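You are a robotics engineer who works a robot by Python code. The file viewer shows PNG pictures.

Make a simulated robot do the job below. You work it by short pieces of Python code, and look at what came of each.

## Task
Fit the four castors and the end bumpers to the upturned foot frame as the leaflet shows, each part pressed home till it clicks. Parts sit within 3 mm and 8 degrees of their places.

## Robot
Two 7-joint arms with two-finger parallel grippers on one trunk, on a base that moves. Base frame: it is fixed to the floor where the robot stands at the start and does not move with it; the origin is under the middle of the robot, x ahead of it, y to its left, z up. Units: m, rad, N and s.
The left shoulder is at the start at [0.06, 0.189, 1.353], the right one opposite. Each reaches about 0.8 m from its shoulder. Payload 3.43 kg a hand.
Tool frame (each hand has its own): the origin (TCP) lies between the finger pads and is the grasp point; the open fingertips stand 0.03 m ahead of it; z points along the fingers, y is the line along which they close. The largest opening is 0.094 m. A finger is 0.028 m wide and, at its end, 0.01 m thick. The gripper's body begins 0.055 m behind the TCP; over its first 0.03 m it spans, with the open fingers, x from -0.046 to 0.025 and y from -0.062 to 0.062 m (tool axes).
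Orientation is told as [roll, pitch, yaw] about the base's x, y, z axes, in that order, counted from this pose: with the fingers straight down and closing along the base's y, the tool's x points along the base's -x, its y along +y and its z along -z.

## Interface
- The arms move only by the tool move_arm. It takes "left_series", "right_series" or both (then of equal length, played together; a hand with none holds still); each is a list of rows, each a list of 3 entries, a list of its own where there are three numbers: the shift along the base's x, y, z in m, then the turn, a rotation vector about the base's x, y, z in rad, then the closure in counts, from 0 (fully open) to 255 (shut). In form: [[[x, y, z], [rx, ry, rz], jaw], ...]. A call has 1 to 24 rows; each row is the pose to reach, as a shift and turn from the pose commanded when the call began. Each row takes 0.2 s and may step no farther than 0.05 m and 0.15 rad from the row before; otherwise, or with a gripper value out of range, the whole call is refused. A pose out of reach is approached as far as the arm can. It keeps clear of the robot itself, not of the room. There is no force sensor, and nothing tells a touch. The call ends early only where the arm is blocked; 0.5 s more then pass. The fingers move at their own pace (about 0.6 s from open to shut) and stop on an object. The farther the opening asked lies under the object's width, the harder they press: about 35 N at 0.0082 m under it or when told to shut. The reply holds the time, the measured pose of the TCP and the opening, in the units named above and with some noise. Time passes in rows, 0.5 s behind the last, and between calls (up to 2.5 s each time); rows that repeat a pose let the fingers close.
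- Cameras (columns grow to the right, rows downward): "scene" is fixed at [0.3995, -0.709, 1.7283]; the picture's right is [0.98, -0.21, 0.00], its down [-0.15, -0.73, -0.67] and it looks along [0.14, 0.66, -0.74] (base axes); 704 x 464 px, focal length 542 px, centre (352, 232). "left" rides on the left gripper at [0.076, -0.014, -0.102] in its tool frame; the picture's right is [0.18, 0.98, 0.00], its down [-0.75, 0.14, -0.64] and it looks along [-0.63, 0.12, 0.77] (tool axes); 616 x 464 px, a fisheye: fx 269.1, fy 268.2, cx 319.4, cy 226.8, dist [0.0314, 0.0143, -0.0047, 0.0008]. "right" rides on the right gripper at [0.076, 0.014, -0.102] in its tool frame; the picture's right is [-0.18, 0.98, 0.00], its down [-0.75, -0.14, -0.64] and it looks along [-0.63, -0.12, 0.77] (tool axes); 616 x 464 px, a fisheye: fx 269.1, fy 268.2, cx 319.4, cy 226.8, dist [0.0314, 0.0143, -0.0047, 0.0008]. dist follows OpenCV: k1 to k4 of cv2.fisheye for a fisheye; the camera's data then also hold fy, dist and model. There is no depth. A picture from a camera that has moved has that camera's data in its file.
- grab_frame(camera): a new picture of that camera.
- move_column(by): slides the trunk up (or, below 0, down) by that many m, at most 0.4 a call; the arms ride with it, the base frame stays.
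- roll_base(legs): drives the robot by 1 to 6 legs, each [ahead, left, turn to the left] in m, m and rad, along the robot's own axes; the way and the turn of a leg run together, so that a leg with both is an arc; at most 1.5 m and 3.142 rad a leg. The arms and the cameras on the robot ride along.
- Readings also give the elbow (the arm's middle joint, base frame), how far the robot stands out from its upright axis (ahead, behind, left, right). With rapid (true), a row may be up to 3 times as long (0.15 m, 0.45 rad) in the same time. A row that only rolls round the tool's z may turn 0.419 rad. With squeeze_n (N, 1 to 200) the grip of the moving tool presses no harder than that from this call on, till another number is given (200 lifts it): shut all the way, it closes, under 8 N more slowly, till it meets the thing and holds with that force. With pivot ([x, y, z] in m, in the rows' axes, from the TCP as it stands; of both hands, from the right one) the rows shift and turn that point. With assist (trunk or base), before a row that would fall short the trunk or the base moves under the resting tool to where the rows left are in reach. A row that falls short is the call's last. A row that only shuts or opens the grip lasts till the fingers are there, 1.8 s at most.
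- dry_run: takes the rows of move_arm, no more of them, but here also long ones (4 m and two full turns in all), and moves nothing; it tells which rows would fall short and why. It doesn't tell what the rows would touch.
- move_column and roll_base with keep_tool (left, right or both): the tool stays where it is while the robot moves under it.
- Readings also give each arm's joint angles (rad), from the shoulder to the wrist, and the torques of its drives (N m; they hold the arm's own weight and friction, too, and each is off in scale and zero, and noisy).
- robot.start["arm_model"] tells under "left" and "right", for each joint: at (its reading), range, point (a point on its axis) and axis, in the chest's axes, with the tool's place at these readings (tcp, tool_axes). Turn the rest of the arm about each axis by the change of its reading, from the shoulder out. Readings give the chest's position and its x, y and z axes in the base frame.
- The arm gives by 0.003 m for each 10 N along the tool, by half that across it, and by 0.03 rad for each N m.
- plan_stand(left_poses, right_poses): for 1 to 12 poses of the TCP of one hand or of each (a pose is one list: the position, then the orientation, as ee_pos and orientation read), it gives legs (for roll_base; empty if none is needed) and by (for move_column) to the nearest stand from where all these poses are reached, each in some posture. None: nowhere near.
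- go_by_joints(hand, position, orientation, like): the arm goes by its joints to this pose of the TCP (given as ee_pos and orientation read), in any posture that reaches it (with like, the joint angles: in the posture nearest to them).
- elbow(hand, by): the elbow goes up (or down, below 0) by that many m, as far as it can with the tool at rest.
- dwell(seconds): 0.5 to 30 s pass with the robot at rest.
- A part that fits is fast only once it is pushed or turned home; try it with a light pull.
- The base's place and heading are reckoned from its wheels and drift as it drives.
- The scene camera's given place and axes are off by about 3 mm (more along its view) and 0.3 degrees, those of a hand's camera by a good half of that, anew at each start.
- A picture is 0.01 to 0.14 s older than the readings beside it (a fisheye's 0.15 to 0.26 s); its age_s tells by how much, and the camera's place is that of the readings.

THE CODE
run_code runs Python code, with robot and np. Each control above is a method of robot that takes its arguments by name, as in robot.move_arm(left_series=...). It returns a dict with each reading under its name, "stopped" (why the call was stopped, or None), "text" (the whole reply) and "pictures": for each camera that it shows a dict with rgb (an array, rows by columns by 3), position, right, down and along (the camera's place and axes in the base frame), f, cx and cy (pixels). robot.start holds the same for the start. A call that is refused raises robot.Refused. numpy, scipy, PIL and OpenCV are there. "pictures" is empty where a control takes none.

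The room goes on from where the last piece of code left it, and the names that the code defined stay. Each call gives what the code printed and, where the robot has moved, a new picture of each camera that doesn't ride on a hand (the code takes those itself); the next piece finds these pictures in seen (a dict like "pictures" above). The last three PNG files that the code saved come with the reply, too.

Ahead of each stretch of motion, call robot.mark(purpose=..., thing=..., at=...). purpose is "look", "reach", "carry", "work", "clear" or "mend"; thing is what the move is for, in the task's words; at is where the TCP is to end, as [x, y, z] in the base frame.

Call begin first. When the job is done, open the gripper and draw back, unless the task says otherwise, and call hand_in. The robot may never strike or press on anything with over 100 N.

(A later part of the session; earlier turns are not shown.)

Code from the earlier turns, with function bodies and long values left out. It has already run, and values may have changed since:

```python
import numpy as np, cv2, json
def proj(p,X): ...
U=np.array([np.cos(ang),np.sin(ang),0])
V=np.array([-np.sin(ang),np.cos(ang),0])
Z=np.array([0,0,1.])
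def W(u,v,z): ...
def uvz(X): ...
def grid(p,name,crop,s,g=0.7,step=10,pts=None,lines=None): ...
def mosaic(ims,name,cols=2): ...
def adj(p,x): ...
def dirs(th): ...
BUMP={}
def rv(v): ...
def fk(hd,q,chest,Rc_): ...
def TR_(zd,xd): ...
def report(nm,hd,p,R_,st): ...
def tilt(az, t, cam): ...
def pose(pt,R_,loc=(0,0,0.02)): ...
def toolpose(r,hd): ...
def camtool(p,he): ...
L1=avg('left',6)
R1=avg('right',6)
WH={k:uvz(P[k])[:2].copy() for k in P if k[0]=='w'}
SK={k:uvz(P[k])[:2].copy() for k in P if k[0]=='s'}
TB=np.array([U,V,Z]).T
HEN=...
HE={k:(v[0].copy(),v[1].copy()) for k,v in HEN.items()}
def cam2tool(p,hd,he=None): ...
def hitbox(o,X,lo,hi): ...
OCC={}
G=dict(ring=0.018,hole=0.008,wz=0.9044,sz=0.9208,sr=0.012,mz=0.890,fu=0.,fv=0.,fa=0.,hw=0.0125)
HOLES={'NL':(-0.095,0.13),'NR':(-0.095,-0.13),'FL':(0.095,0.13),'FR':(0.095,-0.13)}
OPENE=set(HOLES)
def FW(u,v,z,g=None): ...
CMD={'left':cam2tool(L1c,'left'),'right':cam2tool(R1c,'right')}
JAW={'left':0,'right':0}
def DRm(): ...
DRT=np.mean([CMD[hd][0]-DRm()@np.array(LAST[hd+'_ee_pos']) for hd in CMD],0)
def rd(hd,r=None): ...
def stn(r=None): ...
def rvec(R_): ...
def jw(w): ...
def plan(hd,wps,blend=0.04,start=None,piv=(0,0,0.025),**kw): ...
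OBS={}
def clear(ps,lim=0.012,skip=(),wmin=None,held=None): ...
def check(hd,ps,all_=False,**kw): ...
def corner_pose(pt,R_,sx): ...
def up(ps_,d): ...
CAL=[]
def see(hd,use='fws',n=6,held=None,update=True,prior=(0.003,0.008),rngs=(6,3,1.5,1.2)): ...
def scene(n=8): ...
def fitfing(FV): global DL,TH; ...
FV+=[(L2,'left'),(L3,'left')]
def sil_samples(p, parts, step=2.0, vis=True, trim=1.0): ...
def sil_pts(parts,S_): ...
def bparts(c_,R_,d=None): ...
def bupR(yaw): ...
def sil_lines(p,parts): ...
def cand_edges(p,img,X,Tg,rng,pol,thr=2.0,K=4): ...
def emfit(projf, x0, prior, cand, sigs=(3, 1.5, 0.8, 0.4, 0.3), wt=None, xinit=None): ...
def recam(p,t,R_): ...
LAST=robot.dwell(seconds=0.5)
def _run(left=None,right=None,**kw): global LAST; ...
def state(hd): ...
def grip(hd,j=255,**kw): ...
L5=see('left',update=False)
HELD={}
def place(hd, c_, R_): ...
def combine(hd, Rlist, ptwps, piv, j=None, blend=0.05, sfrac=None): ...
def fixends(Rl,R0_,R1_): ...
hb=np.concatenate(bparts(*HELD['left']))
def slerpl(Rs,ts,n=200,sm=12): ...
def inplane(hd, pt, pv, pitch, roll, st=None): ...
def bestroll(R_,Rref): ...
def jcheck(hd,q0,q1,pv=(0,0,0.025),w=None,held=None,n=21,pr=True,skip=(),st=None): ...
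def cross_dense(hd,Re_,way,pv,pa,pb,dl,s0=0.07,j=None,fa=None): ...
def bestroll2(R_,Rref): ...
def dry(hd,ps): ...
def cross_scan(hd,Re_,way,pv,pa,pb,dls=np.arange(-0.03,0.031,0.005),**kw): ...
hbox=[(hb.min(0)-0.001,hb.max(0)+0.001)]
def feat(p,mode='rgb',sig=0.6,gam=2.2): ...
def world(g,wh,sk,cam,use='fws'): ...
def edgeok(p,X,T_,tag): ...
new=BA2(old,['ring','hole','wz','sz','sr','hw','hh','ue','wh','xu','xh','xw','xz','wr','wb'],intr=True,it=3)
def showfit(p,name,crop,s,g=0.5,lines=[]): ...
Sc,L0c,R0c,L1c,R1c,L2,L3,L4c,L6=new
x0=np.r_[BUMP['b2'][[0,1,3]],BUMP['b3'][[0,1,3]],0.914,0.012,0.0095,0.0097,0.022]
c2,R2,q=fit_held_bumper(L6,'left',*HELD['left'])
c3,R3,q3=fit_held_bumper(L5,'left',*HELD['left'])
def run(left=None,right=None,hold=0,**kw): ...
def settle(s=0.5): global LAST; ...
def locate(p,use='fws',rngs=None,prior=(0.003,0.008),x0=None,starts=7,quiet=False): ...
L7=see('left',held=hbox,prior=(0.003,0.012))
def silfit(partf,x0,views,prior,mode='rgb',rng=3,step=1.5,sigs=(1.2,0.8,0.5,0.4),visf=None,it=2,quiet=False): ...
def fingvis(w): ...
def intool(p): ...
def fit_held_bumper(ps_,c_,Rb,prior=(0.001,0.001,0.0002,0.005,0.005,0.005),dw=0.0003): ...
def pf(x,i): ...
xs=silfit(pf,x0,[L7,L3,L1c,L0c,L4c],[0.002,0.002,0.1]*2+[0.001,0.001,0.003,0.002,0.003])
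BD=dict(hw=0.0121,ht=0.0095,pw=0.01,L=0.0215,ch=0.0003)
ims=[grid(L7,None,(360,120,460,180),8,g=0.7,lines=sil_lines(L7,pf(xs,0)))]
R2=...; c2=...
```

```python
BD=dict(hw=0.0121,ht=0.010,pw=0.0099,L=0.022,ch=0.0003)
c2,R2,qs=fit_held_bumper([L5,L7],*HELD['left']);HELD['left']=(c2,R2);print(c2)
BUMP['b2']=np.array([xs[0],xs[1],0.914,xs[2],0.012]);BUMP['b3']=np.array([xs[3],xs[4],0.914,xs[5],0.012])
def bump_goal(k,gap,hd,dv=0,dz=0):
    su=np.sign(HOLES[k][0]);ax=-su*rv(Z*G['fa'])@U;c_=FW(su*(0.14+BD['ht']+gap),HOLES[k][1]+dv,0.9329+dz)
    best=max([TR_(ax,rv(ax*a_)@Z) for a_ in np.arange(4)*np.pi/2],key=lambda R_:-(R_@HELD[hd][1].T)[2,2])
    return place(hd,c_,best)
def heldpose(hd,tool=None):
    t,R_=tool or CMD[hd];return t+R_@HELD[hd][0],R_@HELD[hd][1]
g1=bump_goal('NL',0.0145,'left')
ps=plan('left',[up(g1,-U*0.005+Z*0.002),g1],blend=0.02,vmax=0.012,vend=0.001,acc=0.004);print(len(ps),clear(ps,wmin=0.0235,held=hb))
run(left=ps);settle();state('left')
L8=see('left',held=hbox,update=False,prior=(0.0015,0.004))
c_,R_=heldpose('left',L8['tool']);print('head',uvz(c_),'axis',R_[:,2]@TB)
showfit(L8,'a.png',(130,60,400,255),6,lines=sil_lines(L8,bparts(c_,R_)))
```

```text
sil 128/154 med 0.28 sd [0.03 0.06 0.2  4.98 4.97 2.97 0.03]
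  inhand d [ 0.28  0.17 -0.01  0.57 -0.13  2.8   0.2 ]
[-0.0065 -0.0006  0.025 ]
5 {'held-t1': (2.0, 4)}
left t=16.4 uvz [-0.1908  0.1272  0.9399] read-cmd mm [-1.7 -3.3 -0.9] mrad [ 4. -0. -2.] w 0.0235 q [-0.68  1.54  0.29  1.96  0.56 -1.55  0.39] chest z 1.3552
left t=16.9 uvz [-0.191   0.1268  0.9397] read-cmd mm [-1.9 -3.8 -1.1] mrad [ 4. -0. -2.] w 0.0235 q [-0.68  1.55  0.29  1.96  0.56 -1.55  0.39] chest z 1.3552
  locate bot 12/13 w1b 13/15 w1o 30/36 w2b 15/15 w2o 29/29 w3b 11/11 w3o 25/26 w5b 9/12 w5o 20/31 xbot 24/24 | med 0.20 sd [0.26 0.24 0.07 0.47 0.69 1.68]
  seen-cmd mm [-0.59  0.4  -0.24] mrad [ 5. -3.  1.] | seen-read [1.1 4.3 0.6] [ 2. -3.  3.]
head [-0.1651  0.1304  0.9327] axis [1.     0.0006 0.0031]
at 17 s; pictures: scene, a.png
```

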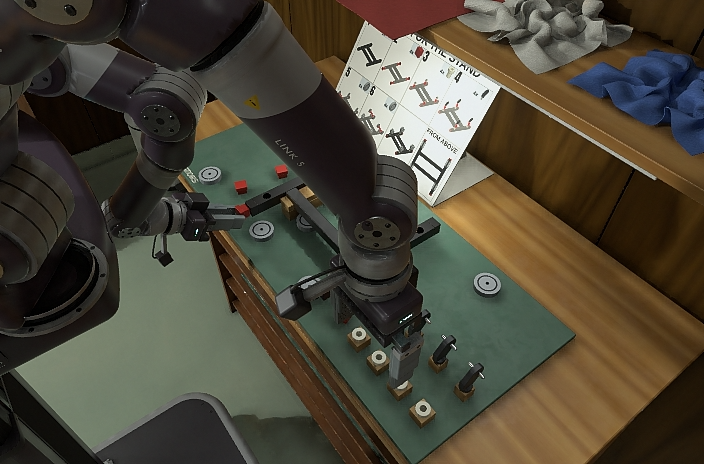

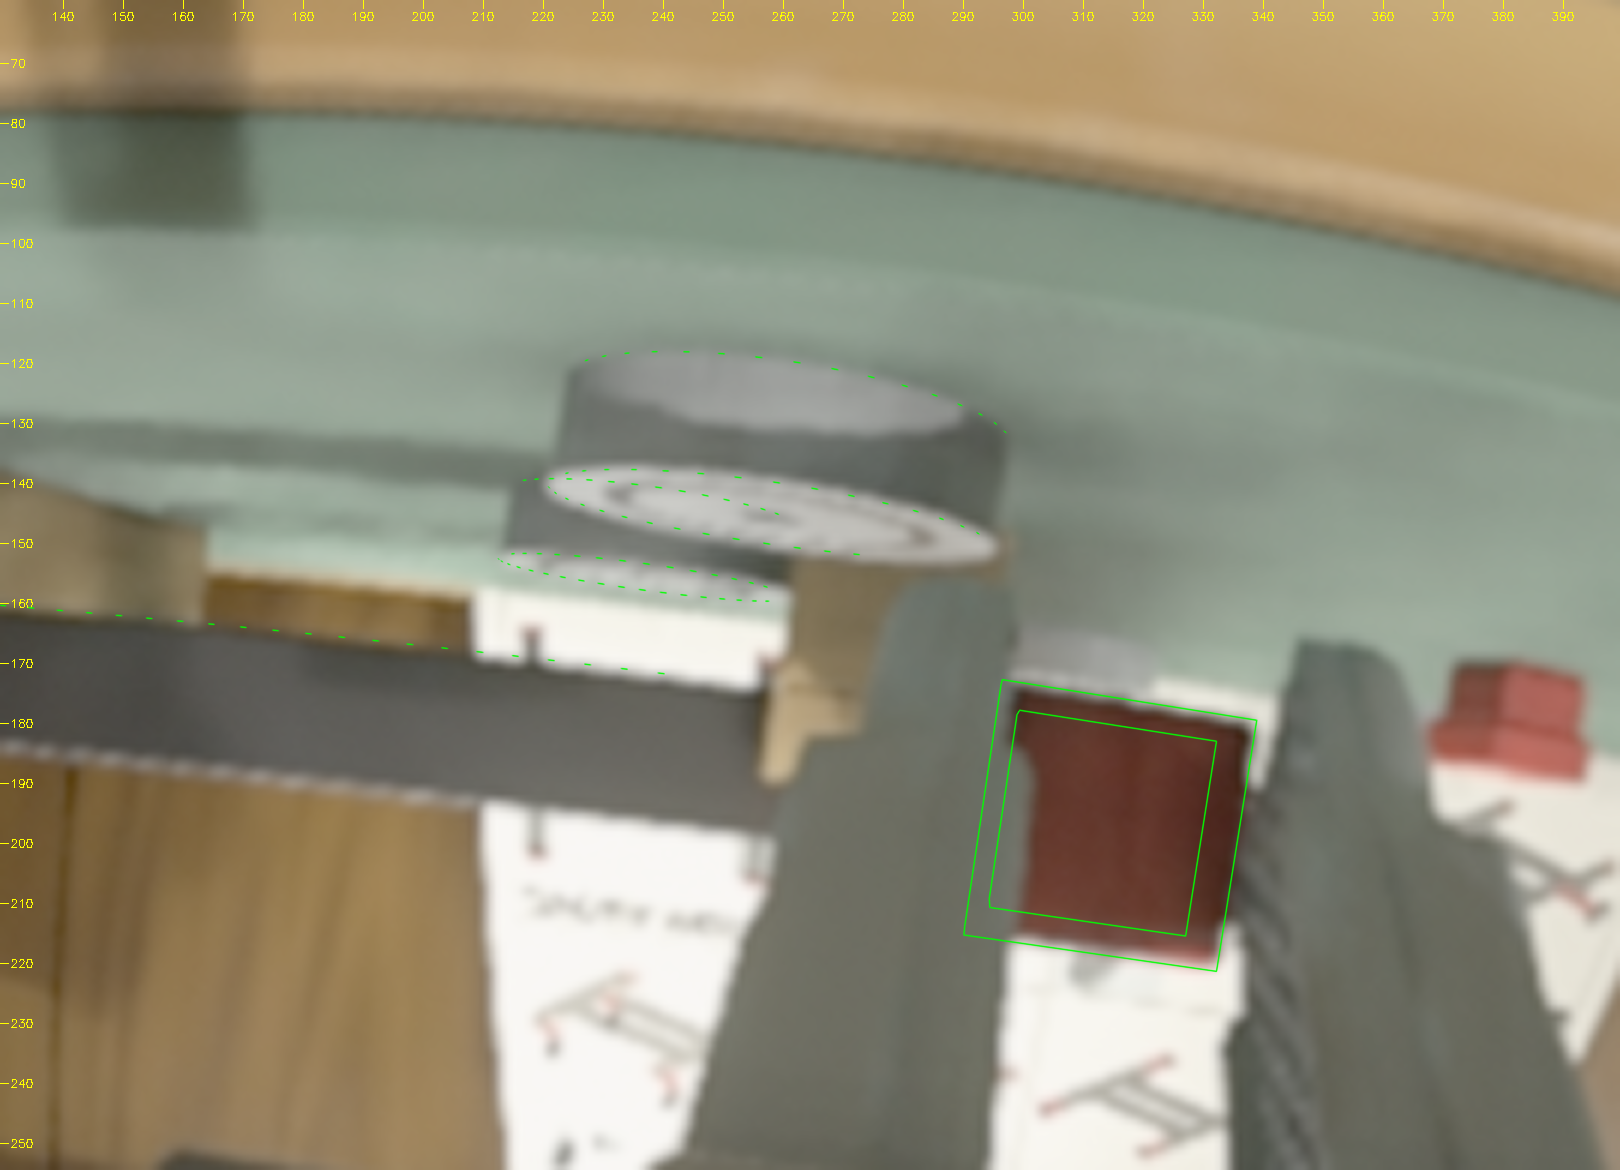

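```python
BASE={}
def base(hd):
    t,R_=rd(hd);BASE[hd]=(t-CMD[hd][0],rvec(R_@CMD[hd][1].T),np.array(LAST[hd+'_joint torques']))
def defl(hd,pr=True):
    t,R_=rd(hd);d=(t-CMD[hd][0]-BASE[hd][0]);e=rvec(R_@CMD[hd][1].T)-BASE[hd][1]
    if pr: print('   defl uvz mm',np.round(d@TB*1e3,1),'mrad',np.round(e@TB*1e3),'w',LAST[hd+'_gripper_width'],'dtau',np.round(np.array(LAST[hd+'_joint torques'])-BASE[hd][2],1))
    return d
def line(hd,goal,step=0.004,j=None,n=None):
    p0,R0_=CMD[hd];n=n or max(1,int(np.ceil(np.linalg.norm(goal[0]-p0)/step)));e=rvec(goal[1]@R0_.T)
    return [(p0+(goal[0]-p0)*k/n,rv(e*k/n)@R0_,JAW[hd] if j is None else j) for k in range(1,n+1)]
def comp(R_,F): return 0.00015*(F+R_[:,2]*(R_[:,2]@F))
def blend_seen(hd,q,a_=0.6):
    t,R_=q['tool'];pv_=np.array([0,0,0.025]);p0,R0_=CMD[hd];Rn=rv(a_*rvec(R_@R0_.T))@R0_
    CMD[hd]=((1-a_)*(p0+R0_@pv_)+a_*(t+R_@pv_)-Rn@pv_,Rn)
blend_seen('left',L8);base('left')
robot.mark(purpose='work',thing='end bumper',at=bump_goal('NL',0.0,'left')[0].tolist())
run(left=line('left',bump_goal('NL',0.007,'left'),0.003));defl('left')
```

```text
left t=18.0 uvz [-0.1817  0.1258  0.9394] read-cmd mm [-0.1 -4.8 -1.4] mrad [-2.  7. -3.] w 0.0235 q [-0.65  1.54  0.28  1.96  0.53 -1.54  0.36] chest z 1.3552
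   defl uvz mm [ 1.4 -0.8 -0.5] mrad [-2.  5. -1.] w 0.0235 dtau [-0.5 -0.1 -0.  -0.1 -0.  -0.   0. ]
at 18 s; pictures: scene
```

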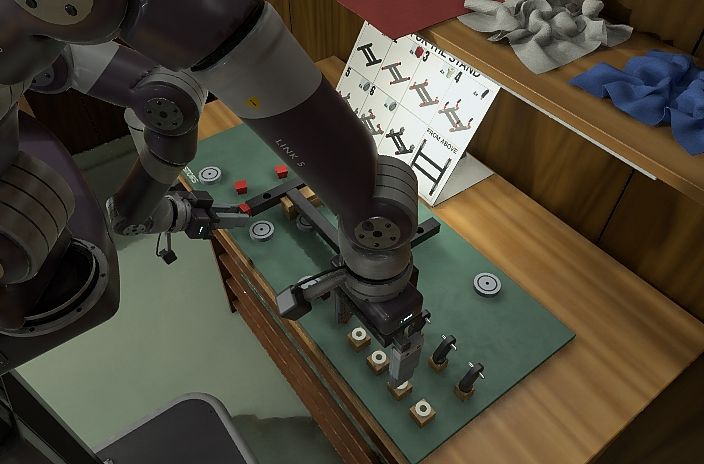

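```python
seat=bump_goal('NL',0.0,'left')
run(left=line('left',up(seat,comp(seat[1],15*U)),0.003));defl('left');settle();defl('left')
L9=see('left',held=hbox,update=False,prior=(0.003,0.008))
c2,R2,qs=fit_held_bumper([L9],*HELD['left'],prior=(0.001,0.001,0.001,0.02,0.02,0.01),dw=0.00005)
c_,R_=heldpose('left',L9['tool']);print('head',uvz(c_),'axis',R_[:,2]@TB)
S3=scene()
mosaic([grid(S3,None,(215,180,285,230),12,lines=sil_lines(S3,bparts(FW(-0.15,0.13,0.933),TR_(U,Z)))),showfit(L9,None,(200,100,360,240),5,lines=sil_lines(L9,bparts(c_,R_)))],'a.png')
```

```text
left t=19.0 uvz [-0.1762  0.1268  0.9389] read-cmd mm [-5.4 -3.7 -0.9] mrad [ 0.  2. -2.] w 0.0235 q [-0.62  1.53  0.27  1.95  0.51 -1.52  0.34] chest z 1.3561
   defl uvz mm [-3.9  0.3  0. ] mrad [-0.  0.  0.] w 0.0235 dtau [ 2.  -3.2 -3.2 -2.6  0.5 -0.6  0. ]
   defl uvz mm [-3.8  0.2  0.1] mrad [ 2.  4. -1.] w 0.0235 dtau [ 1.5 -3.2 -3.2 -2.8  0.5 -0.7  0. ]
  locate bot 10/10 w1b 13/16 w1o 29/36 w2b 14/15 w2o 29/31 w3b 9/9 w3o 18/19 w5b 3/11 w5o 16/30 xbot 25/25 | med 0.20 sd [0.23 0.19 0.06 0.51 0.73 1.64]
  seen-cmd mm [-4.67  0.14  1.2 ] mrad [ 2.  5. -4.] | seen-read [0.6 4.1 0.9] [ 0. -1.  1.]
  sil 65/76 med 0.19 sd [ 0.05  0.12  0.62 19.34 18.99  4.53  0.04]
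  inhand d [ 0.09  0.13 -0.19 -2.29  0.74 -7.68  0.01]
head [-0.1508  0.1301  0.9331] axis [ 1.     -0.0038 -0.0046]
at 20 s; pictures: scene, a.png
```

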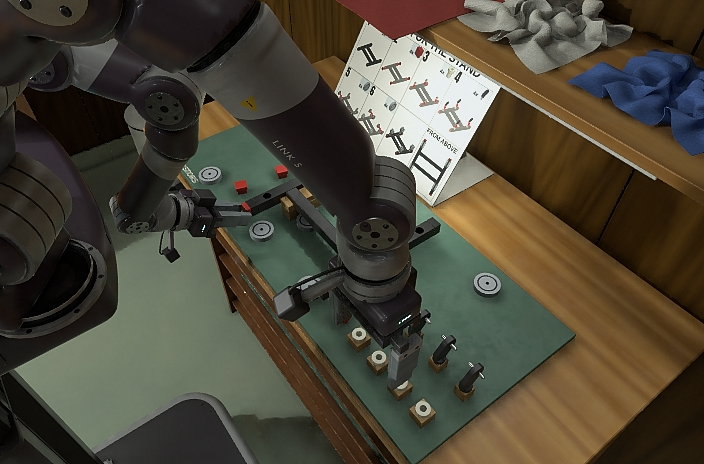

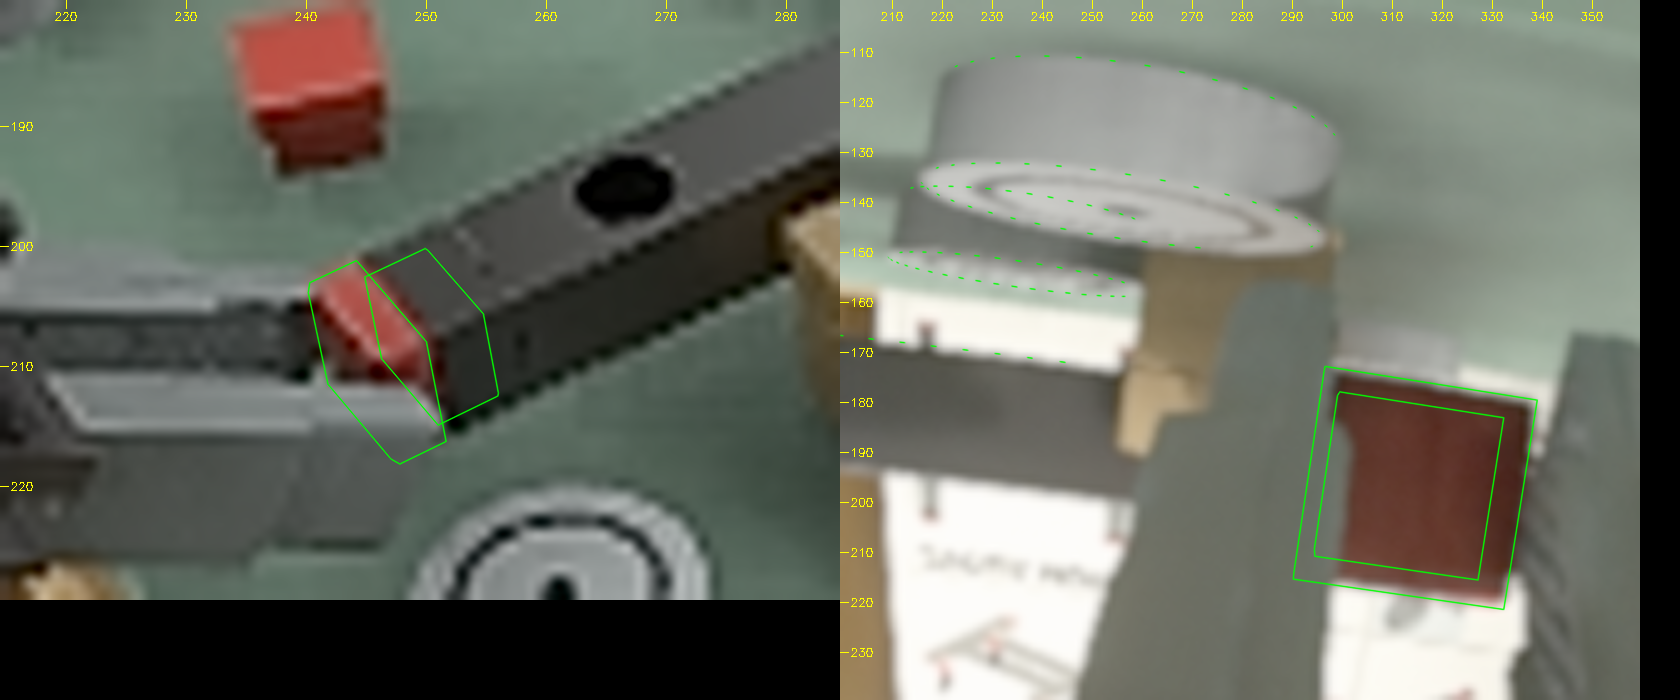

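```python
def force(hd):
    t,R_,Pn,Ax=fk(hd,np.array(LAST[hd+'_joint angles']),*stn());J=np.cross(Ax,t+R_[:,2]*0.025-Pn)
    return np.linalg.lstsq(J,np.array(LAST[hd+'_joint torques'])-BASE[hd][2],rcond=None)[0]@TB
print(force('left'))
def frame_scene(S_,upd=False):
    img=feat(S_);g0=dict(G);X,T_,pol,tag=world(G,{},{},S_,'f');v=edgeok(S_,X,T_,tag);cand=cand_edges(S_,img,X[v],T_[v],2.5,pol[v],thr=5)
    pj=lambda y:proj(S_,world(dict(G,fu=y[0],fv=y[1],fa=y[2]),{},{},S_,'f')[0][v])
    y,w,r_,sd,sc=emfit(pj,[G['fu'],G['fv'],G['fa']],[0.002,0.002,0.01],cand,(1,0.6,0.4,0.3));print('  frame by scene (mm,mrad)',np.round(y*1e3,2),(w>0.5).sum(),np.round(sd*1e3,2))
    return y
frame_scene(Sc);frame_scene(S3)
seatm=(CMD['left'][0]+defl('left',False),seat[1])
run(left=line('left',up(seatm,comp(seat[1],-10*U)),0.004));defl('left');print(force('left'))
frame_scene(scene());
```

```text
[10.4512  1.0041 -1.0325]
  frame by scene (mm,mrad) [ 0.07 -0.05 -0.1 ] 691 [0.06 0.06 0.47]
  frame by scene (mm,mrad) [ 0.01  0.03 -2.37] 313 [0.09 0.09 0.67]
left t=20.2 uvz [-0.1762  0.1267  0.9388] read-cmd mm [ 0.9 -4.  -1.8] mrad [ 0.  1. -3.] w 0.0235 q [-0.64  1.53  0.28  1.95  0.52 -1.53  0.35] chest z 1.3554
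   defl uvz mm [ 2.4 -0.  -0.9] mrad [-0. -1. -1.] w 0.0235 dtau [-0.6  1.8  1.3  0.7 -0.5  0.7  0.2]
[-2.7877 -0.876  -3.1133]
  frame by scene (mm,mrad) [ 0.04  0.03 -2.37] 310 [0.09 0.09 0.67]
at 20 s; pictures: scene
```

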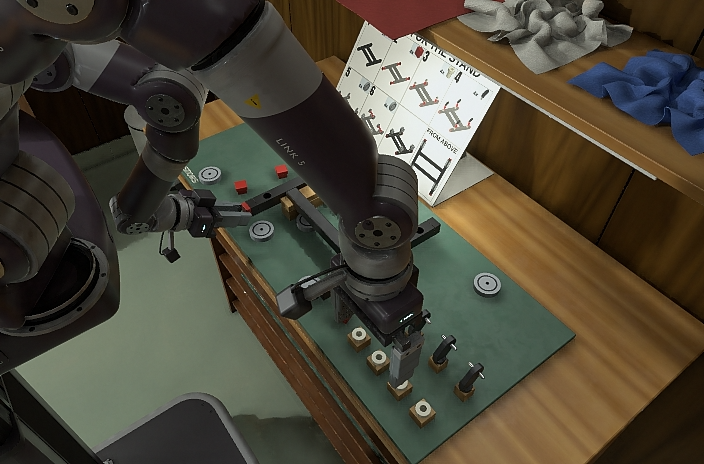

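```python
run(left=line('left',up(seatm,comp(seat[1],-17*U)),0.004));defl('left');print(force('left'))
```

```text
left t=20.7 uvz [-0.1771  0.1266  0.94  ] read-cmd mm [ 1.9 -4.2 -1. ] mrad [-1. -1. -1.] w 0.0235 q [-0.64  1.53  0.28  1.95  0.52 -1.53  0.35] chest z 1.3557
   defl uvz mm [ 3.4 -0.2 -0.2] mrad [-1. -3.  2.] w 0.0235 dtau [-0.3  1.8  1.8  1.4 -0.3  1.   0.1]
[-4.036   0.2696 -1.6266]
at 21 s; pictures: scene
```

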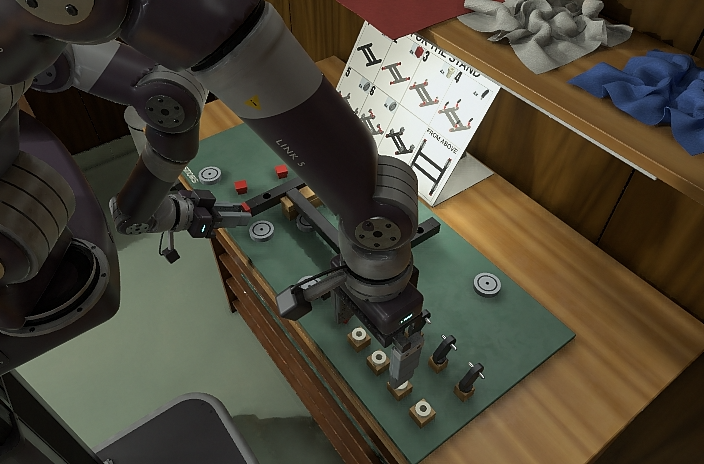

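```python
settle();defl('left');print(force('left'))
S4=scene(12)
L10=see('left',held=hbox,update=False,prior=(0.003,0.008))
c2,R2,qs=fit_held_bumper([L10],*HELD['left'],prior=(0.001,0.001,0.001,0.02,0.02,0.01),dw=0.00005)
c_,R_=heldpose('left',L10['tool']);print('head',uvz(c_),'axis',R_[:,2]@TB)
D=dict(S4);D['rgb']=128+3*(S4['rgb']-S3['rgb'])
mosaic([grid(S3,None,(230,190,270,225),14),grid(S4,None,(230,190,270,225),14),grid(D,None,(230,190,270,225),14,g=1)],'a.png',3)
```

```text
defl uvz mm [ 3.3 -0.3 -0.2] mrad [-1. -3.  2.] w 0.0235 dtau [-0.2  2.1  1.8  1.5 -0.2  1.   0.1]
[-4.0007  0.6102 -1.7759]
  locate bot 8/8 w1b 13/16 w1o 31/36 w2b 15/16 w2o 31/31 w3b 9/9 w3o 17/20 w5b 3/12 w5o 11/28 xbot 25/25 | med 0.19 sd [0.23 0.2  0.06 0.53 0.77 1.68]
  seen-cmd mm [ 2.43 -0.67 -0.13] mrad [ 1. -1. -0.] | seen-read [1.1 4.3 1.1] [ 1. -1.  1.]
  sil 66/77 med 0.16 sd [ 0.05  0.12  0.62 19.34 18.97  4.51  0.04]
  inhand d [ 0.1   0.07 -0.36 -2.08 -0.48 -6.96  0.01]
head [-0.1519  0.1295  0.933 ] axis [ 1.     -0.0001  0.0008]
at 21 s; pictures: scene, a.png
```

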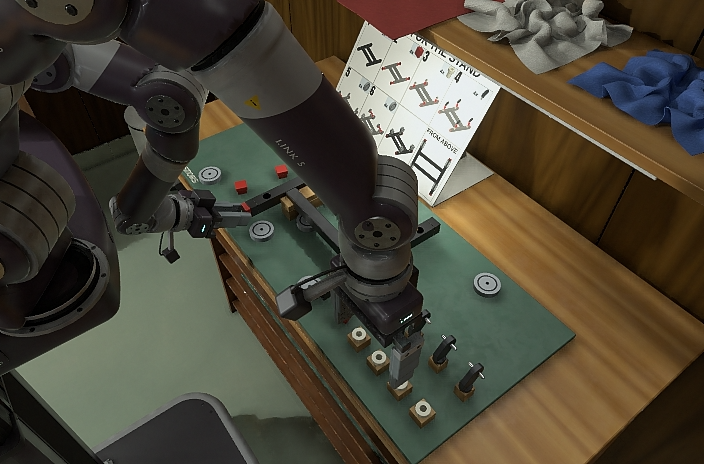

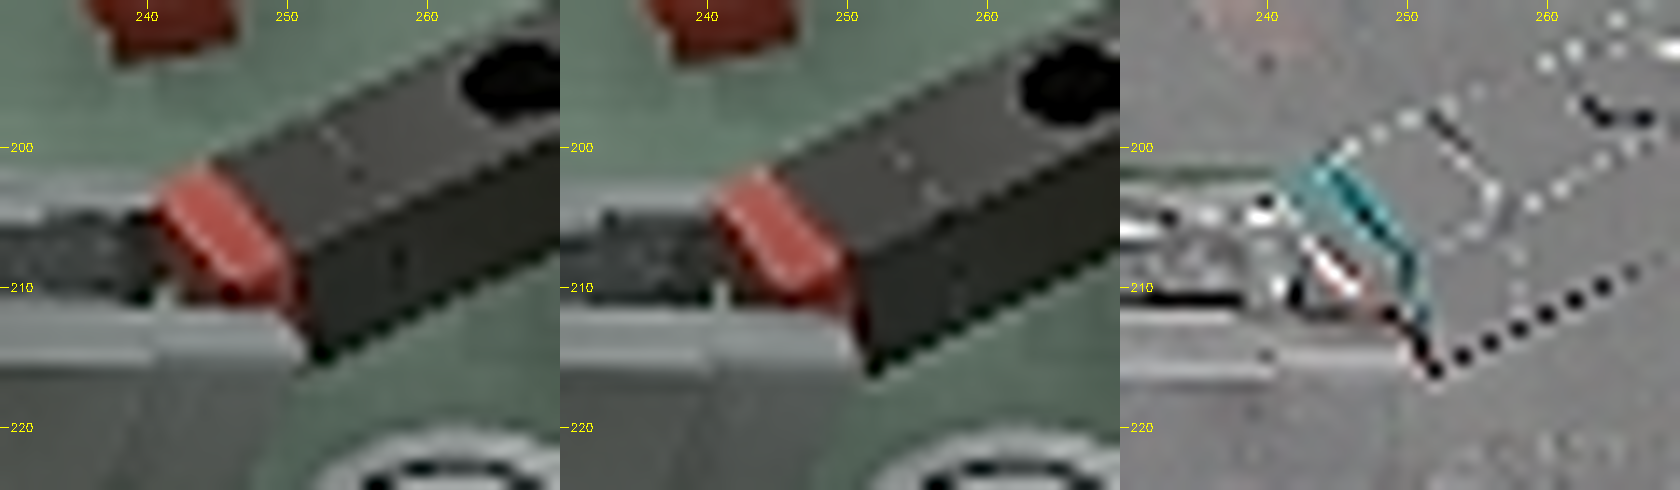

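```python
y=frame_scene(S4);G['fu'],G['fv'],G['fa']=y
OPENE.discard('NL');OCC['bNL']=([-0.15,0.118,0.921],[-0.14,0.142,0.945]);HELD.pop('left')
# better base offset from the settled pictures
c_=CAL[-1];DRT=DRT+(np.array([1.0,4.0,0.5])*1e-3@TB.T)*0.5
def tipgrip(k,az,al=50):
    x=BUMP[k];return corner_pose(W(x[0],x[1],0.914-0.011)-0.0055*dirs(np.radians(az))[0],tilt(az,al,-1),1)
gL=tipgrip('b2',np.degrees(BUMP['b2'][3]));hL=up(gL,-gL[1][:,2]*0.02+Z*0.015)
p0,R0_=CMD['left']
psL=plan('left',[(p0-U*0.02+Z*0.004,R0_,jw(0.045)),(p0-U*0.025+Z*0.02+V*0.05,rv(0.4*rvec(hL[1]@R0_.T))@R0_,jw(0.045)),(*hL,jw(0.04))],start=(p0,R0_,jw(0.045)),vend=0.003,acc=0.008)
psL=[(p0,R0_,jw(0.045))]+psL
check('left',psL);print(clear([(*gL,jw(0.04))],0.02,skip=('b2',)))
CMD['right']=cam2tool(R1c,'right')
x=BUMP['b4'];az=np.degrees(x[3])+90
gR=corner_pose(W(x[0],x[1],0.9055)-0.003*dirs(np.radians(az))[0],tilt(az,32,1),-1);hR=up(gR,-gR[1][:,2]*0.03+Z*0.005)
psR=plan('right',[(*hR,jw(0.036))],vend=0.003,acc=0.008);check('right',psR);print(clear([(*gR,jw(0.036))],0.02,skip=('b4',)))
```

```text
frame by scene (mm,mrad) [-0.45  0.24  1.29] 319 [0.09 0.09 0.68]
left rows 9 q_end [ 0.28  1.24  0.48  1.89 -0.5  -1.27 -0.28] maxerr 0.0000 0.000 {'chest': 0.038} {'fing-bNL': (10.7, 0), 'fing-w2': (8.7, 0)}
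  dry: every row is in reach
{'fing-mat': (12.5, 0)}
right rows 13 q_end [0.37 1.29 0.18 1.3  0.56 0.85 0.37] maxerr 0.0000 0.000 {} {}
  dry: every row is in reach
{'fing-t-1': (6.4, 0), 'fing-mat': (15.0, 0)}
at 21 s; pictures: scene
```

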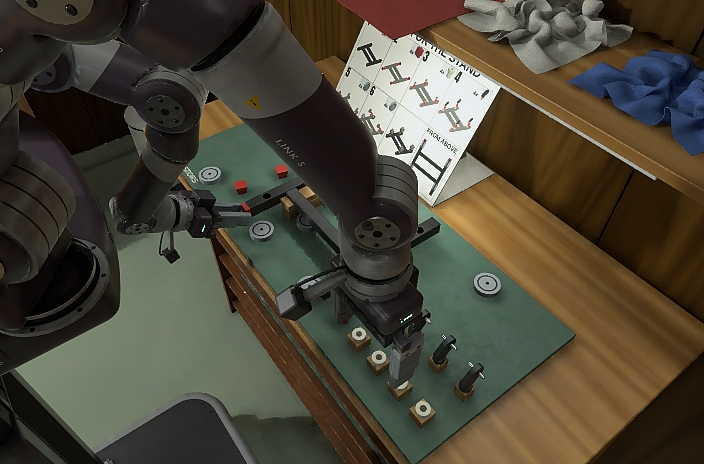

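```python
BODY={'c%d'%(i+1):np.array([-0.048,-0.2285-0.062*i]) for i in range(4)}
def body_obs(k,u,v,dz=0):
    OBS[k+'p']=('box',[u-0.012,v-0.006,0.915+dz],[u+0.028,v+0.006,0.966+dz]);OBS[k+'a']=('cyl',[u+0.015,v,0.953+dz],1,0.003,0.018)
for k,(u,v) in BODY.items(): body_obs(k,u,v);OBS[k+'h']=('box',[u-0.012,v-0.012,0.89],[u+0.012,v+0.012,0.92])
print(clear(psR+[(*gR,jw(0.036))],0.02,skip=('b4',)))
cl=clear(psR+[(*gR,jw(0.036))],0.006,skip=('b4',))
if not cl:
    robot.mark(purpose='clear',thing='end bumper',at=(p0-U*0.02).tolist())
    grip('left',jw(0.045))
    robot.mark(purpose='reach',thing='end bumper',at=gR[0].tolist())
    run(left=psL[1:],right=psR);settle()
    R2=see('right',prior=(0.004,0.01));L11=see('left',prior=(0.003,0.008));S5=scene()
    BL_=lambda p:sum([sil_lines(p,bparts(W(*BUMP[k][:3]),bupR(BUMP[k][3]))) for k in BUMP],[])
    showfit(R2,'a.png',(60,0,560,300),3,lines=BL_(R2));showfit(L11,'b.png',(60,0,560,300),3,lines=BL_(L11))
```

```text
{'fing-t-1': (6.4, 13), 'fing-mat': (15.0, 13), 'fing-c1p': (19.4, 13), 'body-c1p': (1.9, 13)}
at 21 s; pictures: none, as the robot has not moved
```

```python
def tbox(tool,lo,hi):
    t,R_=tool;K=np.array([[x_,y_,z_] for z_ in(lo[2],hi[2]) for x_,y_ in((lo[0],lo[1]),(hi[0],lo[1]),(hi[0],hi[1]),(lo[0],hi[1]))])@R_.T+t
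    return [K[[i,j]] for i,j in [(0,1),(1,2),(2,3),(3,0),(4,5),(5,6),(6,7),(7,4),(0,4),(1,5),(2,6),(3,7)]]
def handlines(tool): return tbox(tool,[-0.026,-0.055,-0.11],[0.026,0.055,-0.055])+[(l,(255,0,0)) for l in tbox(tool,[-0.046,-0.035,-0.10],[-0.026,0.035,-0.055])]+[(l,(0,255,255)) for l in tbox(tool,[0.068,-0.034,-0.125],[0.106,0.034,-0.085])]
mosaic([grid(S4,None,(130,170,260,280),7,g=0.55,lines=handlines(L10['tool'])),grid(S4,None,(270,260,440,400),5,g=0.55,lines=handlines(CMD['right']))],'a.png')
for al in(32,28,25,22):
    g_=corner_pose(W(x[0],x[1],0.9055)-0.003*dirs(np.radians(az))[0],tilt(az,al,1),-1);print(al,clear([(*g_,jw(0.036))],0.02,skip=('b4',)))
    report('ins','right',*pose(W(-0.175,-0.13,0.96),tilt(0,90-al,-1)),stn())
```

```text
32 {'fing-t-1': (6.4, 0), 'fing-mat': (15.0, 0), 'fing-c1p': (19.4, 0), 'body-c1p': (1.9, 0)}
ins right 
     ph 202..230 best 212 mg 0.43 q=[-0.11  0.97  1.22  1.52  0.1  -1.58  0.06] chest 0.040
28 {'fing-t-1': (5.9, 0), 'fing-mat': (15.0, 0), 'body-c1p': (2.8, 0)}
ins right 
     ph 205..230 best 212 mg 0.36 q=[-0.12  1.    1.27  1.44  0.11 -1.65  0.07] chest 0.032
25 {'fing-t-1': (6.0, 0), 'fing-mat': (15.0, 0), 'body-c1p': (4.9, 0)}
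ins right 
     ph 205..230 best 212 mg 0.31 q=[-0.13  1.04  1.3   1.37  0.12 -1.7   0.07] chest 0.028
22 {'fing-t-1': (6.3, 0), 'fing-mat': (15.0, 0), 'body-c1p': (8.1, 0)}
ins right 
     ph 205..225 best 212 mg 0.26 q=[-0.13  1.08  1.31  1.32  0.13 -1.75  0.07] chest 0.026
at 21 s; pictures: a.png
```

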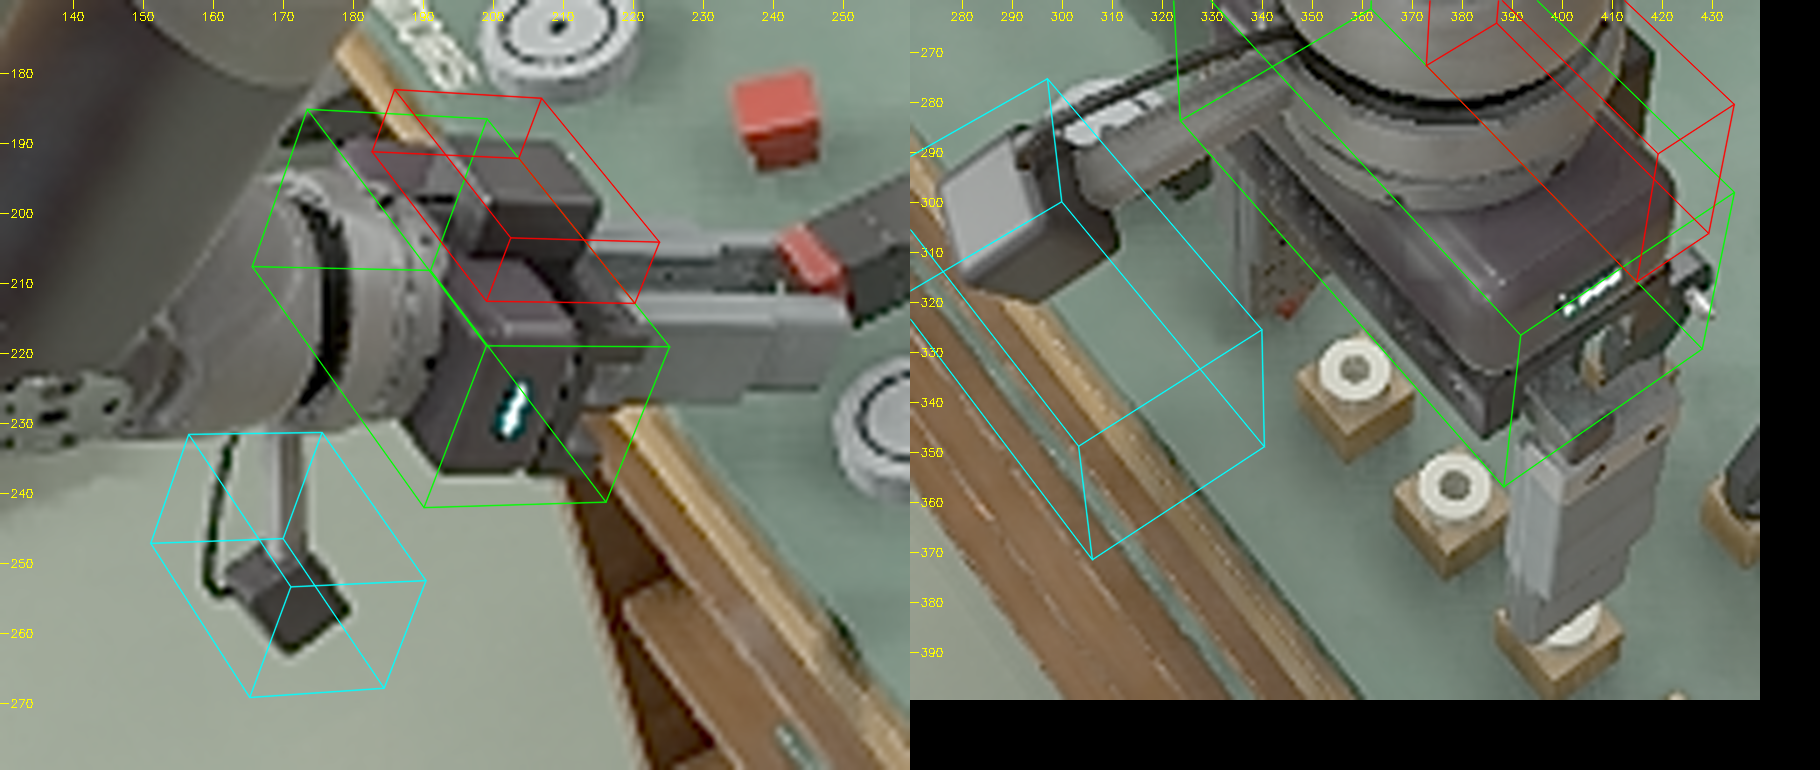

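```python
def handpts(w):
    Ls=[]
    def bx(lo,hi,st=0.006):
        g=[np.linspace(lo[i],hi[i],max(2,int((hi[i]-lo[i])/st)+1)) for i in range(3)];M=np.stack(np.meshgrid(*g,indexing='ij'),-1)
        m=np.ones(M.shape[:3],bool);m[1:-1,1:-1,1:-1]=False;return M[m]
    for s in(1,-1):
        for z0,z1,th,hx in((0.007,0.03,0.0107,0.014),(-0.04,0.007,0.018,0.014),(-0.055,-0.04,0.018,0.016)):
            ys=sorted([s*(w/2+0.001),s*(w/2+th)]);Ls.append(bx([-hx,ys[0],z0],[hx,ys[1],z1],0.005))
    F=np.concatenate(Ls);a_=np.linspace(0,2*np.pi,24,endpoint=False)
    B=np.r_[bx([-0.0255,-0.052,-0.108],[0.0255,0.052,-0.055]),bx([-0.046,-0.022,-0.102],[-0.026,0.022,-0.058]),np.concatenate([np.c_[0.037*np.cos(a_),0.037*np.sin(a_),np.full(24,z_)] for z_ in np.arange(-0.2,-0.105,0.01)])]
    Cm=np.r_[bx([0.068,-0.034,-0.125],[0.106,0.034,-0.085],0.01),bx([0.03,-0.025,-0.14],[0.07,0.025,-0.108],0.015)]
    return F,B,Cm
gR=corner_pose(W(x[0],x[1],0.9055)-0.003*dirs(np.radians(az))[0],tilt(az,30,1),-1);hR=up(gR,-gR[1][:,2]*0.028+Z*0.008)
psR=plan('right',[(*hR,jw(0.036))],vend=0.003,acc=0.008)
print(clear(psR+[(*gR,jw(0.036))],0.02,skip=('b4',)),dry('right',psR))
cl=clear(psR+[(*gR,jw(0.036))],0.0055,skip=('b4',))
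BL_=lambda p:sum([sil_lines(p,bparts(W(*BUMP[k][:3]),bupR(BUMP[k][3]))) for k in BUMP],[])
if not cl:
    robot.mark(purpose='clear',thing='end bumper',at=(p0-U*0.02).tolist())
    grip('left',jw(0.045))
    robot.mark(purpose='reach',thing='end bumper',at=gR[0].tolist())
    run(left=psL[1:],right=psR);settle()
    R2=see('right',prior=(0.004,0.01));L11=see('left',prior=(0.003,0.008));S5=scene()
    showfit(R2,'a.png',(60,0,560,300),3,lines=BL_(R2));showfit(L11,'b.png',(60,0,560,300),3,lines=BL_(L11))
```

```text
{'fing-t-1': (6.2, 13), 'fing-mat': (15.0, 13), 'body-c1p': (10.7, 13)} every row is in reach
left t=22.3 uvz [-0.1786  0.1302  0.9402] read-cmd mm [ 0.4 -0.6 -0.8] mrad [ 1.  2. -2.] w 0.0448 q [-0.64  1.53  0.28  1.95  0.53 -1.53  0.35] chest z 1.3567
left t=26.1 uvz [-0.1433  0.2385  0.9605] read-cmd mm [-1.5  0.6 -0.3] mrad [-2. -1. -0.] w 0.0406 q [ 0.28  1.38  0.24  2.04 -0.49 -1.32 -0.31] chest z 1.3572
right t=26.1 uvz [-0.113  -0.1936  0.9708] read-cmd mm [0.7 3.1 0.1] mrad [-1.  8.  3.] w 0.036 q [0.34 1.12 0.49 1.13 0.53 0.84 0.42] chest z 1.3572
  locate bot 61/61 end 8/8 hole 43/45 top 113/118 w3 41/41 w3o 20/20 w7 30/32 w7o 10/10 xbot 17/19 xtop 33/43 | med 0.24 sd [0.08 0.05 0.15 1.06 0.71 0.35]
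  seen-cmd mm [-0.09  4.86 -1.73] mrad [ 0.  4. -2.] | seen-read [-0.7  1.5 -1.6] [ 2. -5. -4.]
  locate bot 48/48 end 32/47 top 31/34 w1 37/40 w1b 15/15 w1o 34/35 w2 40/40 w2b 13/13 w2o 29/29 xbot 8/9 | med 0.16 sd [0.07 0.08 0.05 0.39 0.46 0.55]
  seen-cmd mm [ 0.07  0.65 -0.52] mrad [-2. -3.  1.] | seen-read [ 1.5  0.9 -0.2] [ 0. -3.  1.]
at 27 s; pictures: scene, a.png, b.png
```

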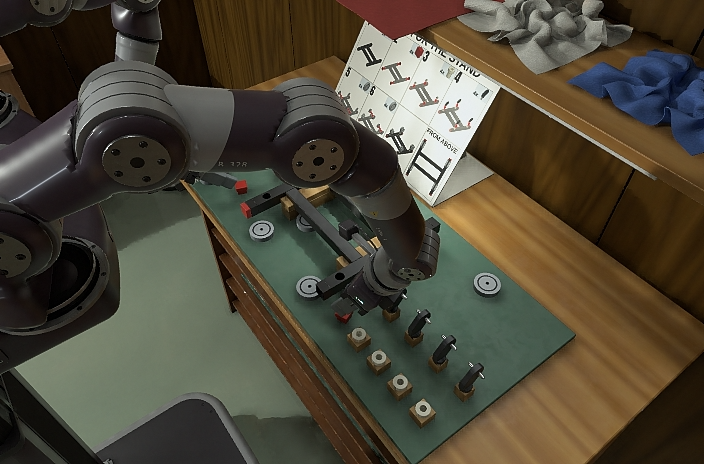

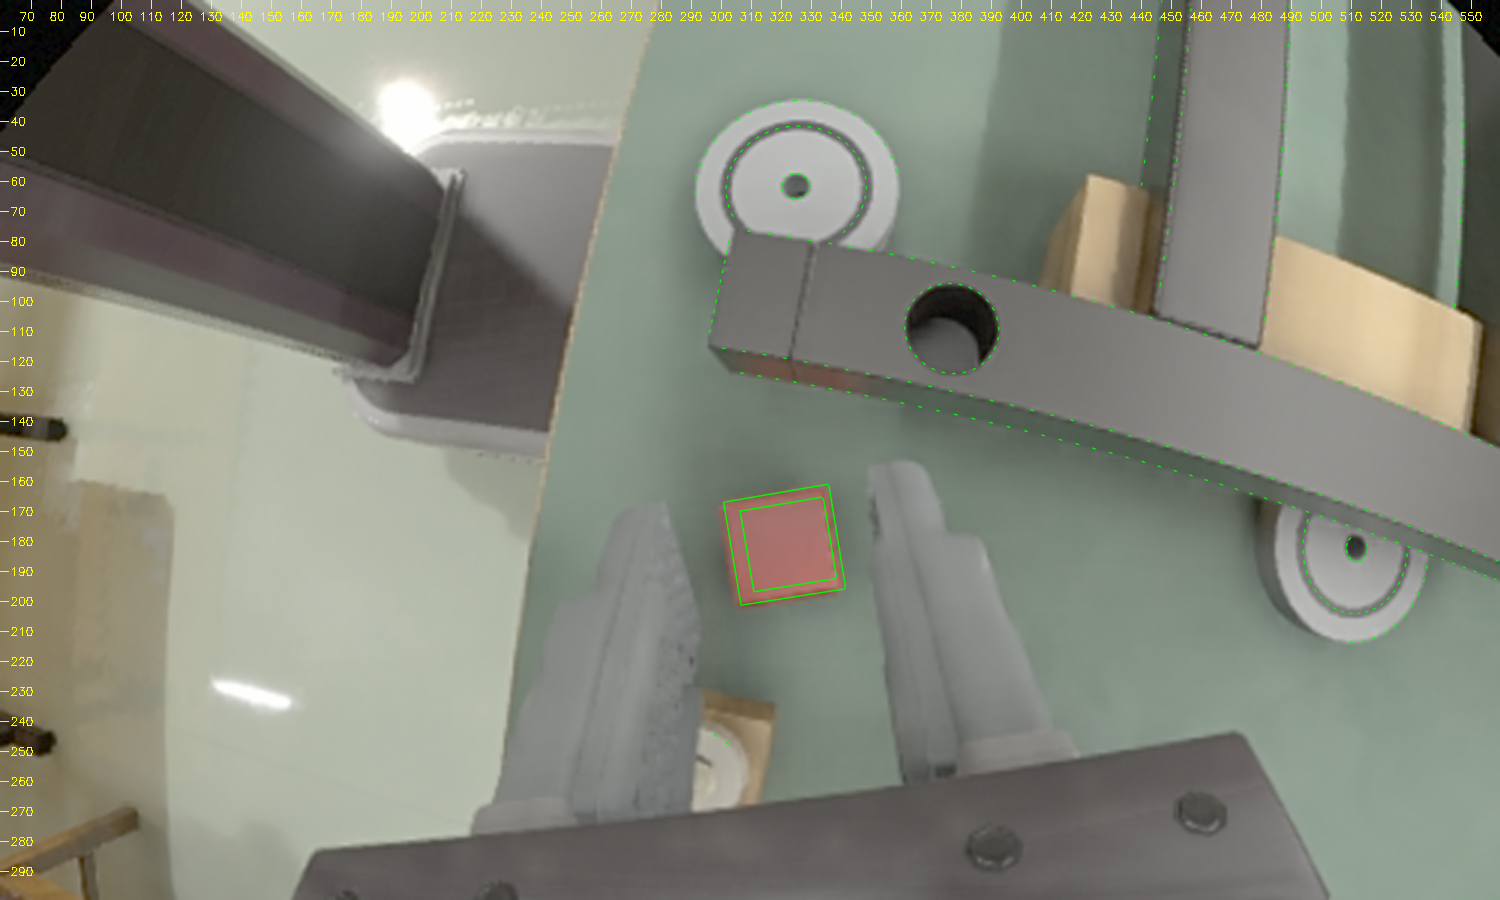

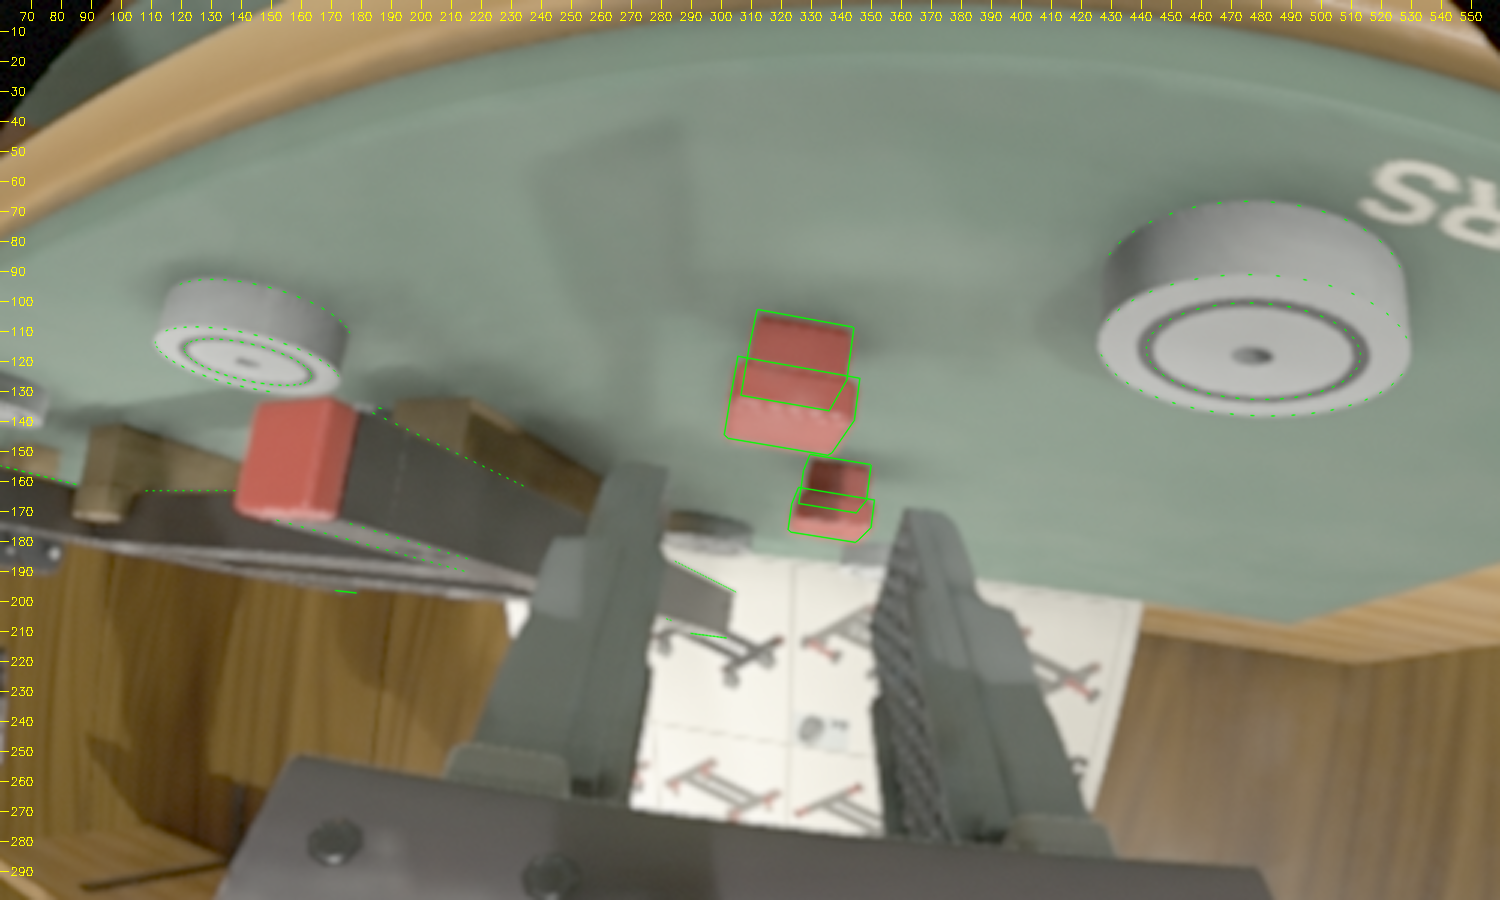

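```python
FT={'top','bot','xtop','xbot','hole','end'}
def locate(p,use='fws',rngs=None,prior=(0.003,0.008),x0=None,starts=7,quiet=False,fprior=(0.0007,0.0007,0.004),setf=True):
    img=feat(p,'rgb');X,T_,pol,tag=world(G,WH,SK,p,use);pr=np.array([prior[0]]*3+[prior[1]]*3+list(fprior))
    isf=np.array([t in FT or t.startswith('F_') for t in tag]);fc=FW(0,0,0)
    pv=np.array(p['position']) if 'hd' not in p else cam2tool(p,p['hd'])[0]
    def ad(x): return adj(p,np.r_[x[:3]+(rv(x[3:6])-np.eye(3))@(p['position']-pv),x[3:6]])
    def mv(x,v): return np.where(isf[v][:,None],(X[v]-fc)@rv(Z*x[8]).T+fc+U*x[6]+V*x[7],X[v])
    v=edgeok(p,X,T_,tag);cand=cand_edges(p,img,X[v],T_[v],10,pol[v],K=5);best=None;rs=np.random.RandomState(0)
    for k in range(starts):
        xi=np.zeros(9) if k==0 else rs.randn(9)*pr*0.8
        o=emfit(lambda y:proj(ad(y),mv(y,v)),np.zeros(9),pr,cand,(4,2.5,1.5,0.8,0.5) if k%2==0 else (2,1.2,0.8,0.5),xinit=xi);sc=o[4]-0.5*((o[0]/pr)**2).sum()
        if best is None or sc>best[0]: best=(sc,o[0])
    x=best[1];q=ad(x);v=edgeok(q,X,T_,tag);cand=cand_edges(q,img,mv(x,v),T_[v],3,pol[v])
    x,w,r_,sd,sc=emfit(lambda y:proj(ad(y),mv(y,v)),np.zeros(9),pr,cand,(0.8,0.5,0.35),xinit=x,wt=np.full(v.sum(),0.5))
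    q=ad(x);tg=tag[v];has=cand[3].max(1)>0;q['frame']=np.array([G['fu'],G['fv'],G['fa']])+x[6:]
    if setf: G['fu'],G['fv'],G['fa']=q['frame']
    if not quiet: print('  locate',' '.join('%s %d/%d'%(k,(w[tg==k]>0.25).sum(),(has&(tg==k)).sum()) for k in sorted(set(tg)) if (has&(tg==k)).sum()>3),'| med %.2f'%np.median(np.abs(r_[w>0.25])),'sd',np.round(sd[:6]*1e3,2),'frame',np.round(q['frame']*1e3,2))
    return q
def relocate(p,**kw):
    q=locate(p,**kw);q['tool']=cam2tool(q,p['hd']);return q
G['ring']=0.0174
R2=relocate(R2);L11=relocate(L11);CMD['right']=R2['tool'];CMD['left']=L11['tool']
FV+=[(R2,'right')];xx=fitfing(FV)
def meas_bump(k,views):
    x0=BUMP[k][[0,1,3]];y=silfit(lambda x,i:bparts(W(x[0],x[1],0.914),bupR(x[2])),x0,views,[0.002,0.002,0.1],rng=5)
    BUMP[k]=np.array([y[0],y[1],0.914,y[2],0.012]);print(k,y[:2],np.degrees(y[2]),'moved',(y[:2]-x0[:2])*1e3);return BUMP[k]
x=meas_bump('b4',[R2]);meas_bump('b2',[L11,S5]);az=np.degrees(x[3])+90
gR=corner_pose(W(x[0],x[1],0.9055)-0.003*dirs(np.radians(az))[0],tilt(az,30,1),-1)
gL=tipgrip('b2',np.degrees(BUMP['b2'][3]))
psR=plan('right',[gR],vmax=0.015,vend=0.002,acc=0.005);psL=plan('left',[gL],vmax=0.015,vend=0.002,acc=0.005)
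print(len(psR),clear(psR,skip=('b4',)),clear(psL,skip=('b2',)),dry('right',psR))
```

```text
locate bot 60/61 end 8/9 hole 43/46 top 114/118 w3 41/41 w3o 20/20 w7 34/34 w7o 10/10 xbot 15/19 xtop 35/45 | med 0.19 sd [0.27 0.17 0.25 2.   1.67 1.16] frame [-0.14 -0.02  2.97]
  locate bot 47/47 end 30/47 top 29/33 w1 36/40 w1b 15/15 w1o 33/35 w2 40/40 w2b 13/13 w2o 29/29 xbot 8/9 | med 0.14 sd [0.11 0.12 0.07 0.59 0.83 1.04] frame [-0.09  0.15  5.31]
[-0.0154  0.971   1.6266 -0.6748  0.5433  1.9014  1.057   0.092  -1.8795 -2.6866 -0.0011  1.9631  0.9847  9.4593] [np.float64(0.12), np.float64(0.12), np.float64(0.2), np.float64(0.1), np.float64(0.2), np.float64(0.3), np.float64(0.21)]
  sil 66/85 med 0.46 sd [0.06 0.06 6.32]
b4 [-0.121  -0.1791] 19.910146079094094 moved [-0.1904 -0.9933]
  sil 96/109 med 0.24 sd [0.14 0.06 5.48]
b2 [-0.1083  0.2257] -20.61334209343215 moved [ 0.857 -0.116]
5 {'fing-t-1': (7.5, 4), 'body-c1p': (10.0, 4)} {} every row is in reach
at 27 s; pictures: scene
```

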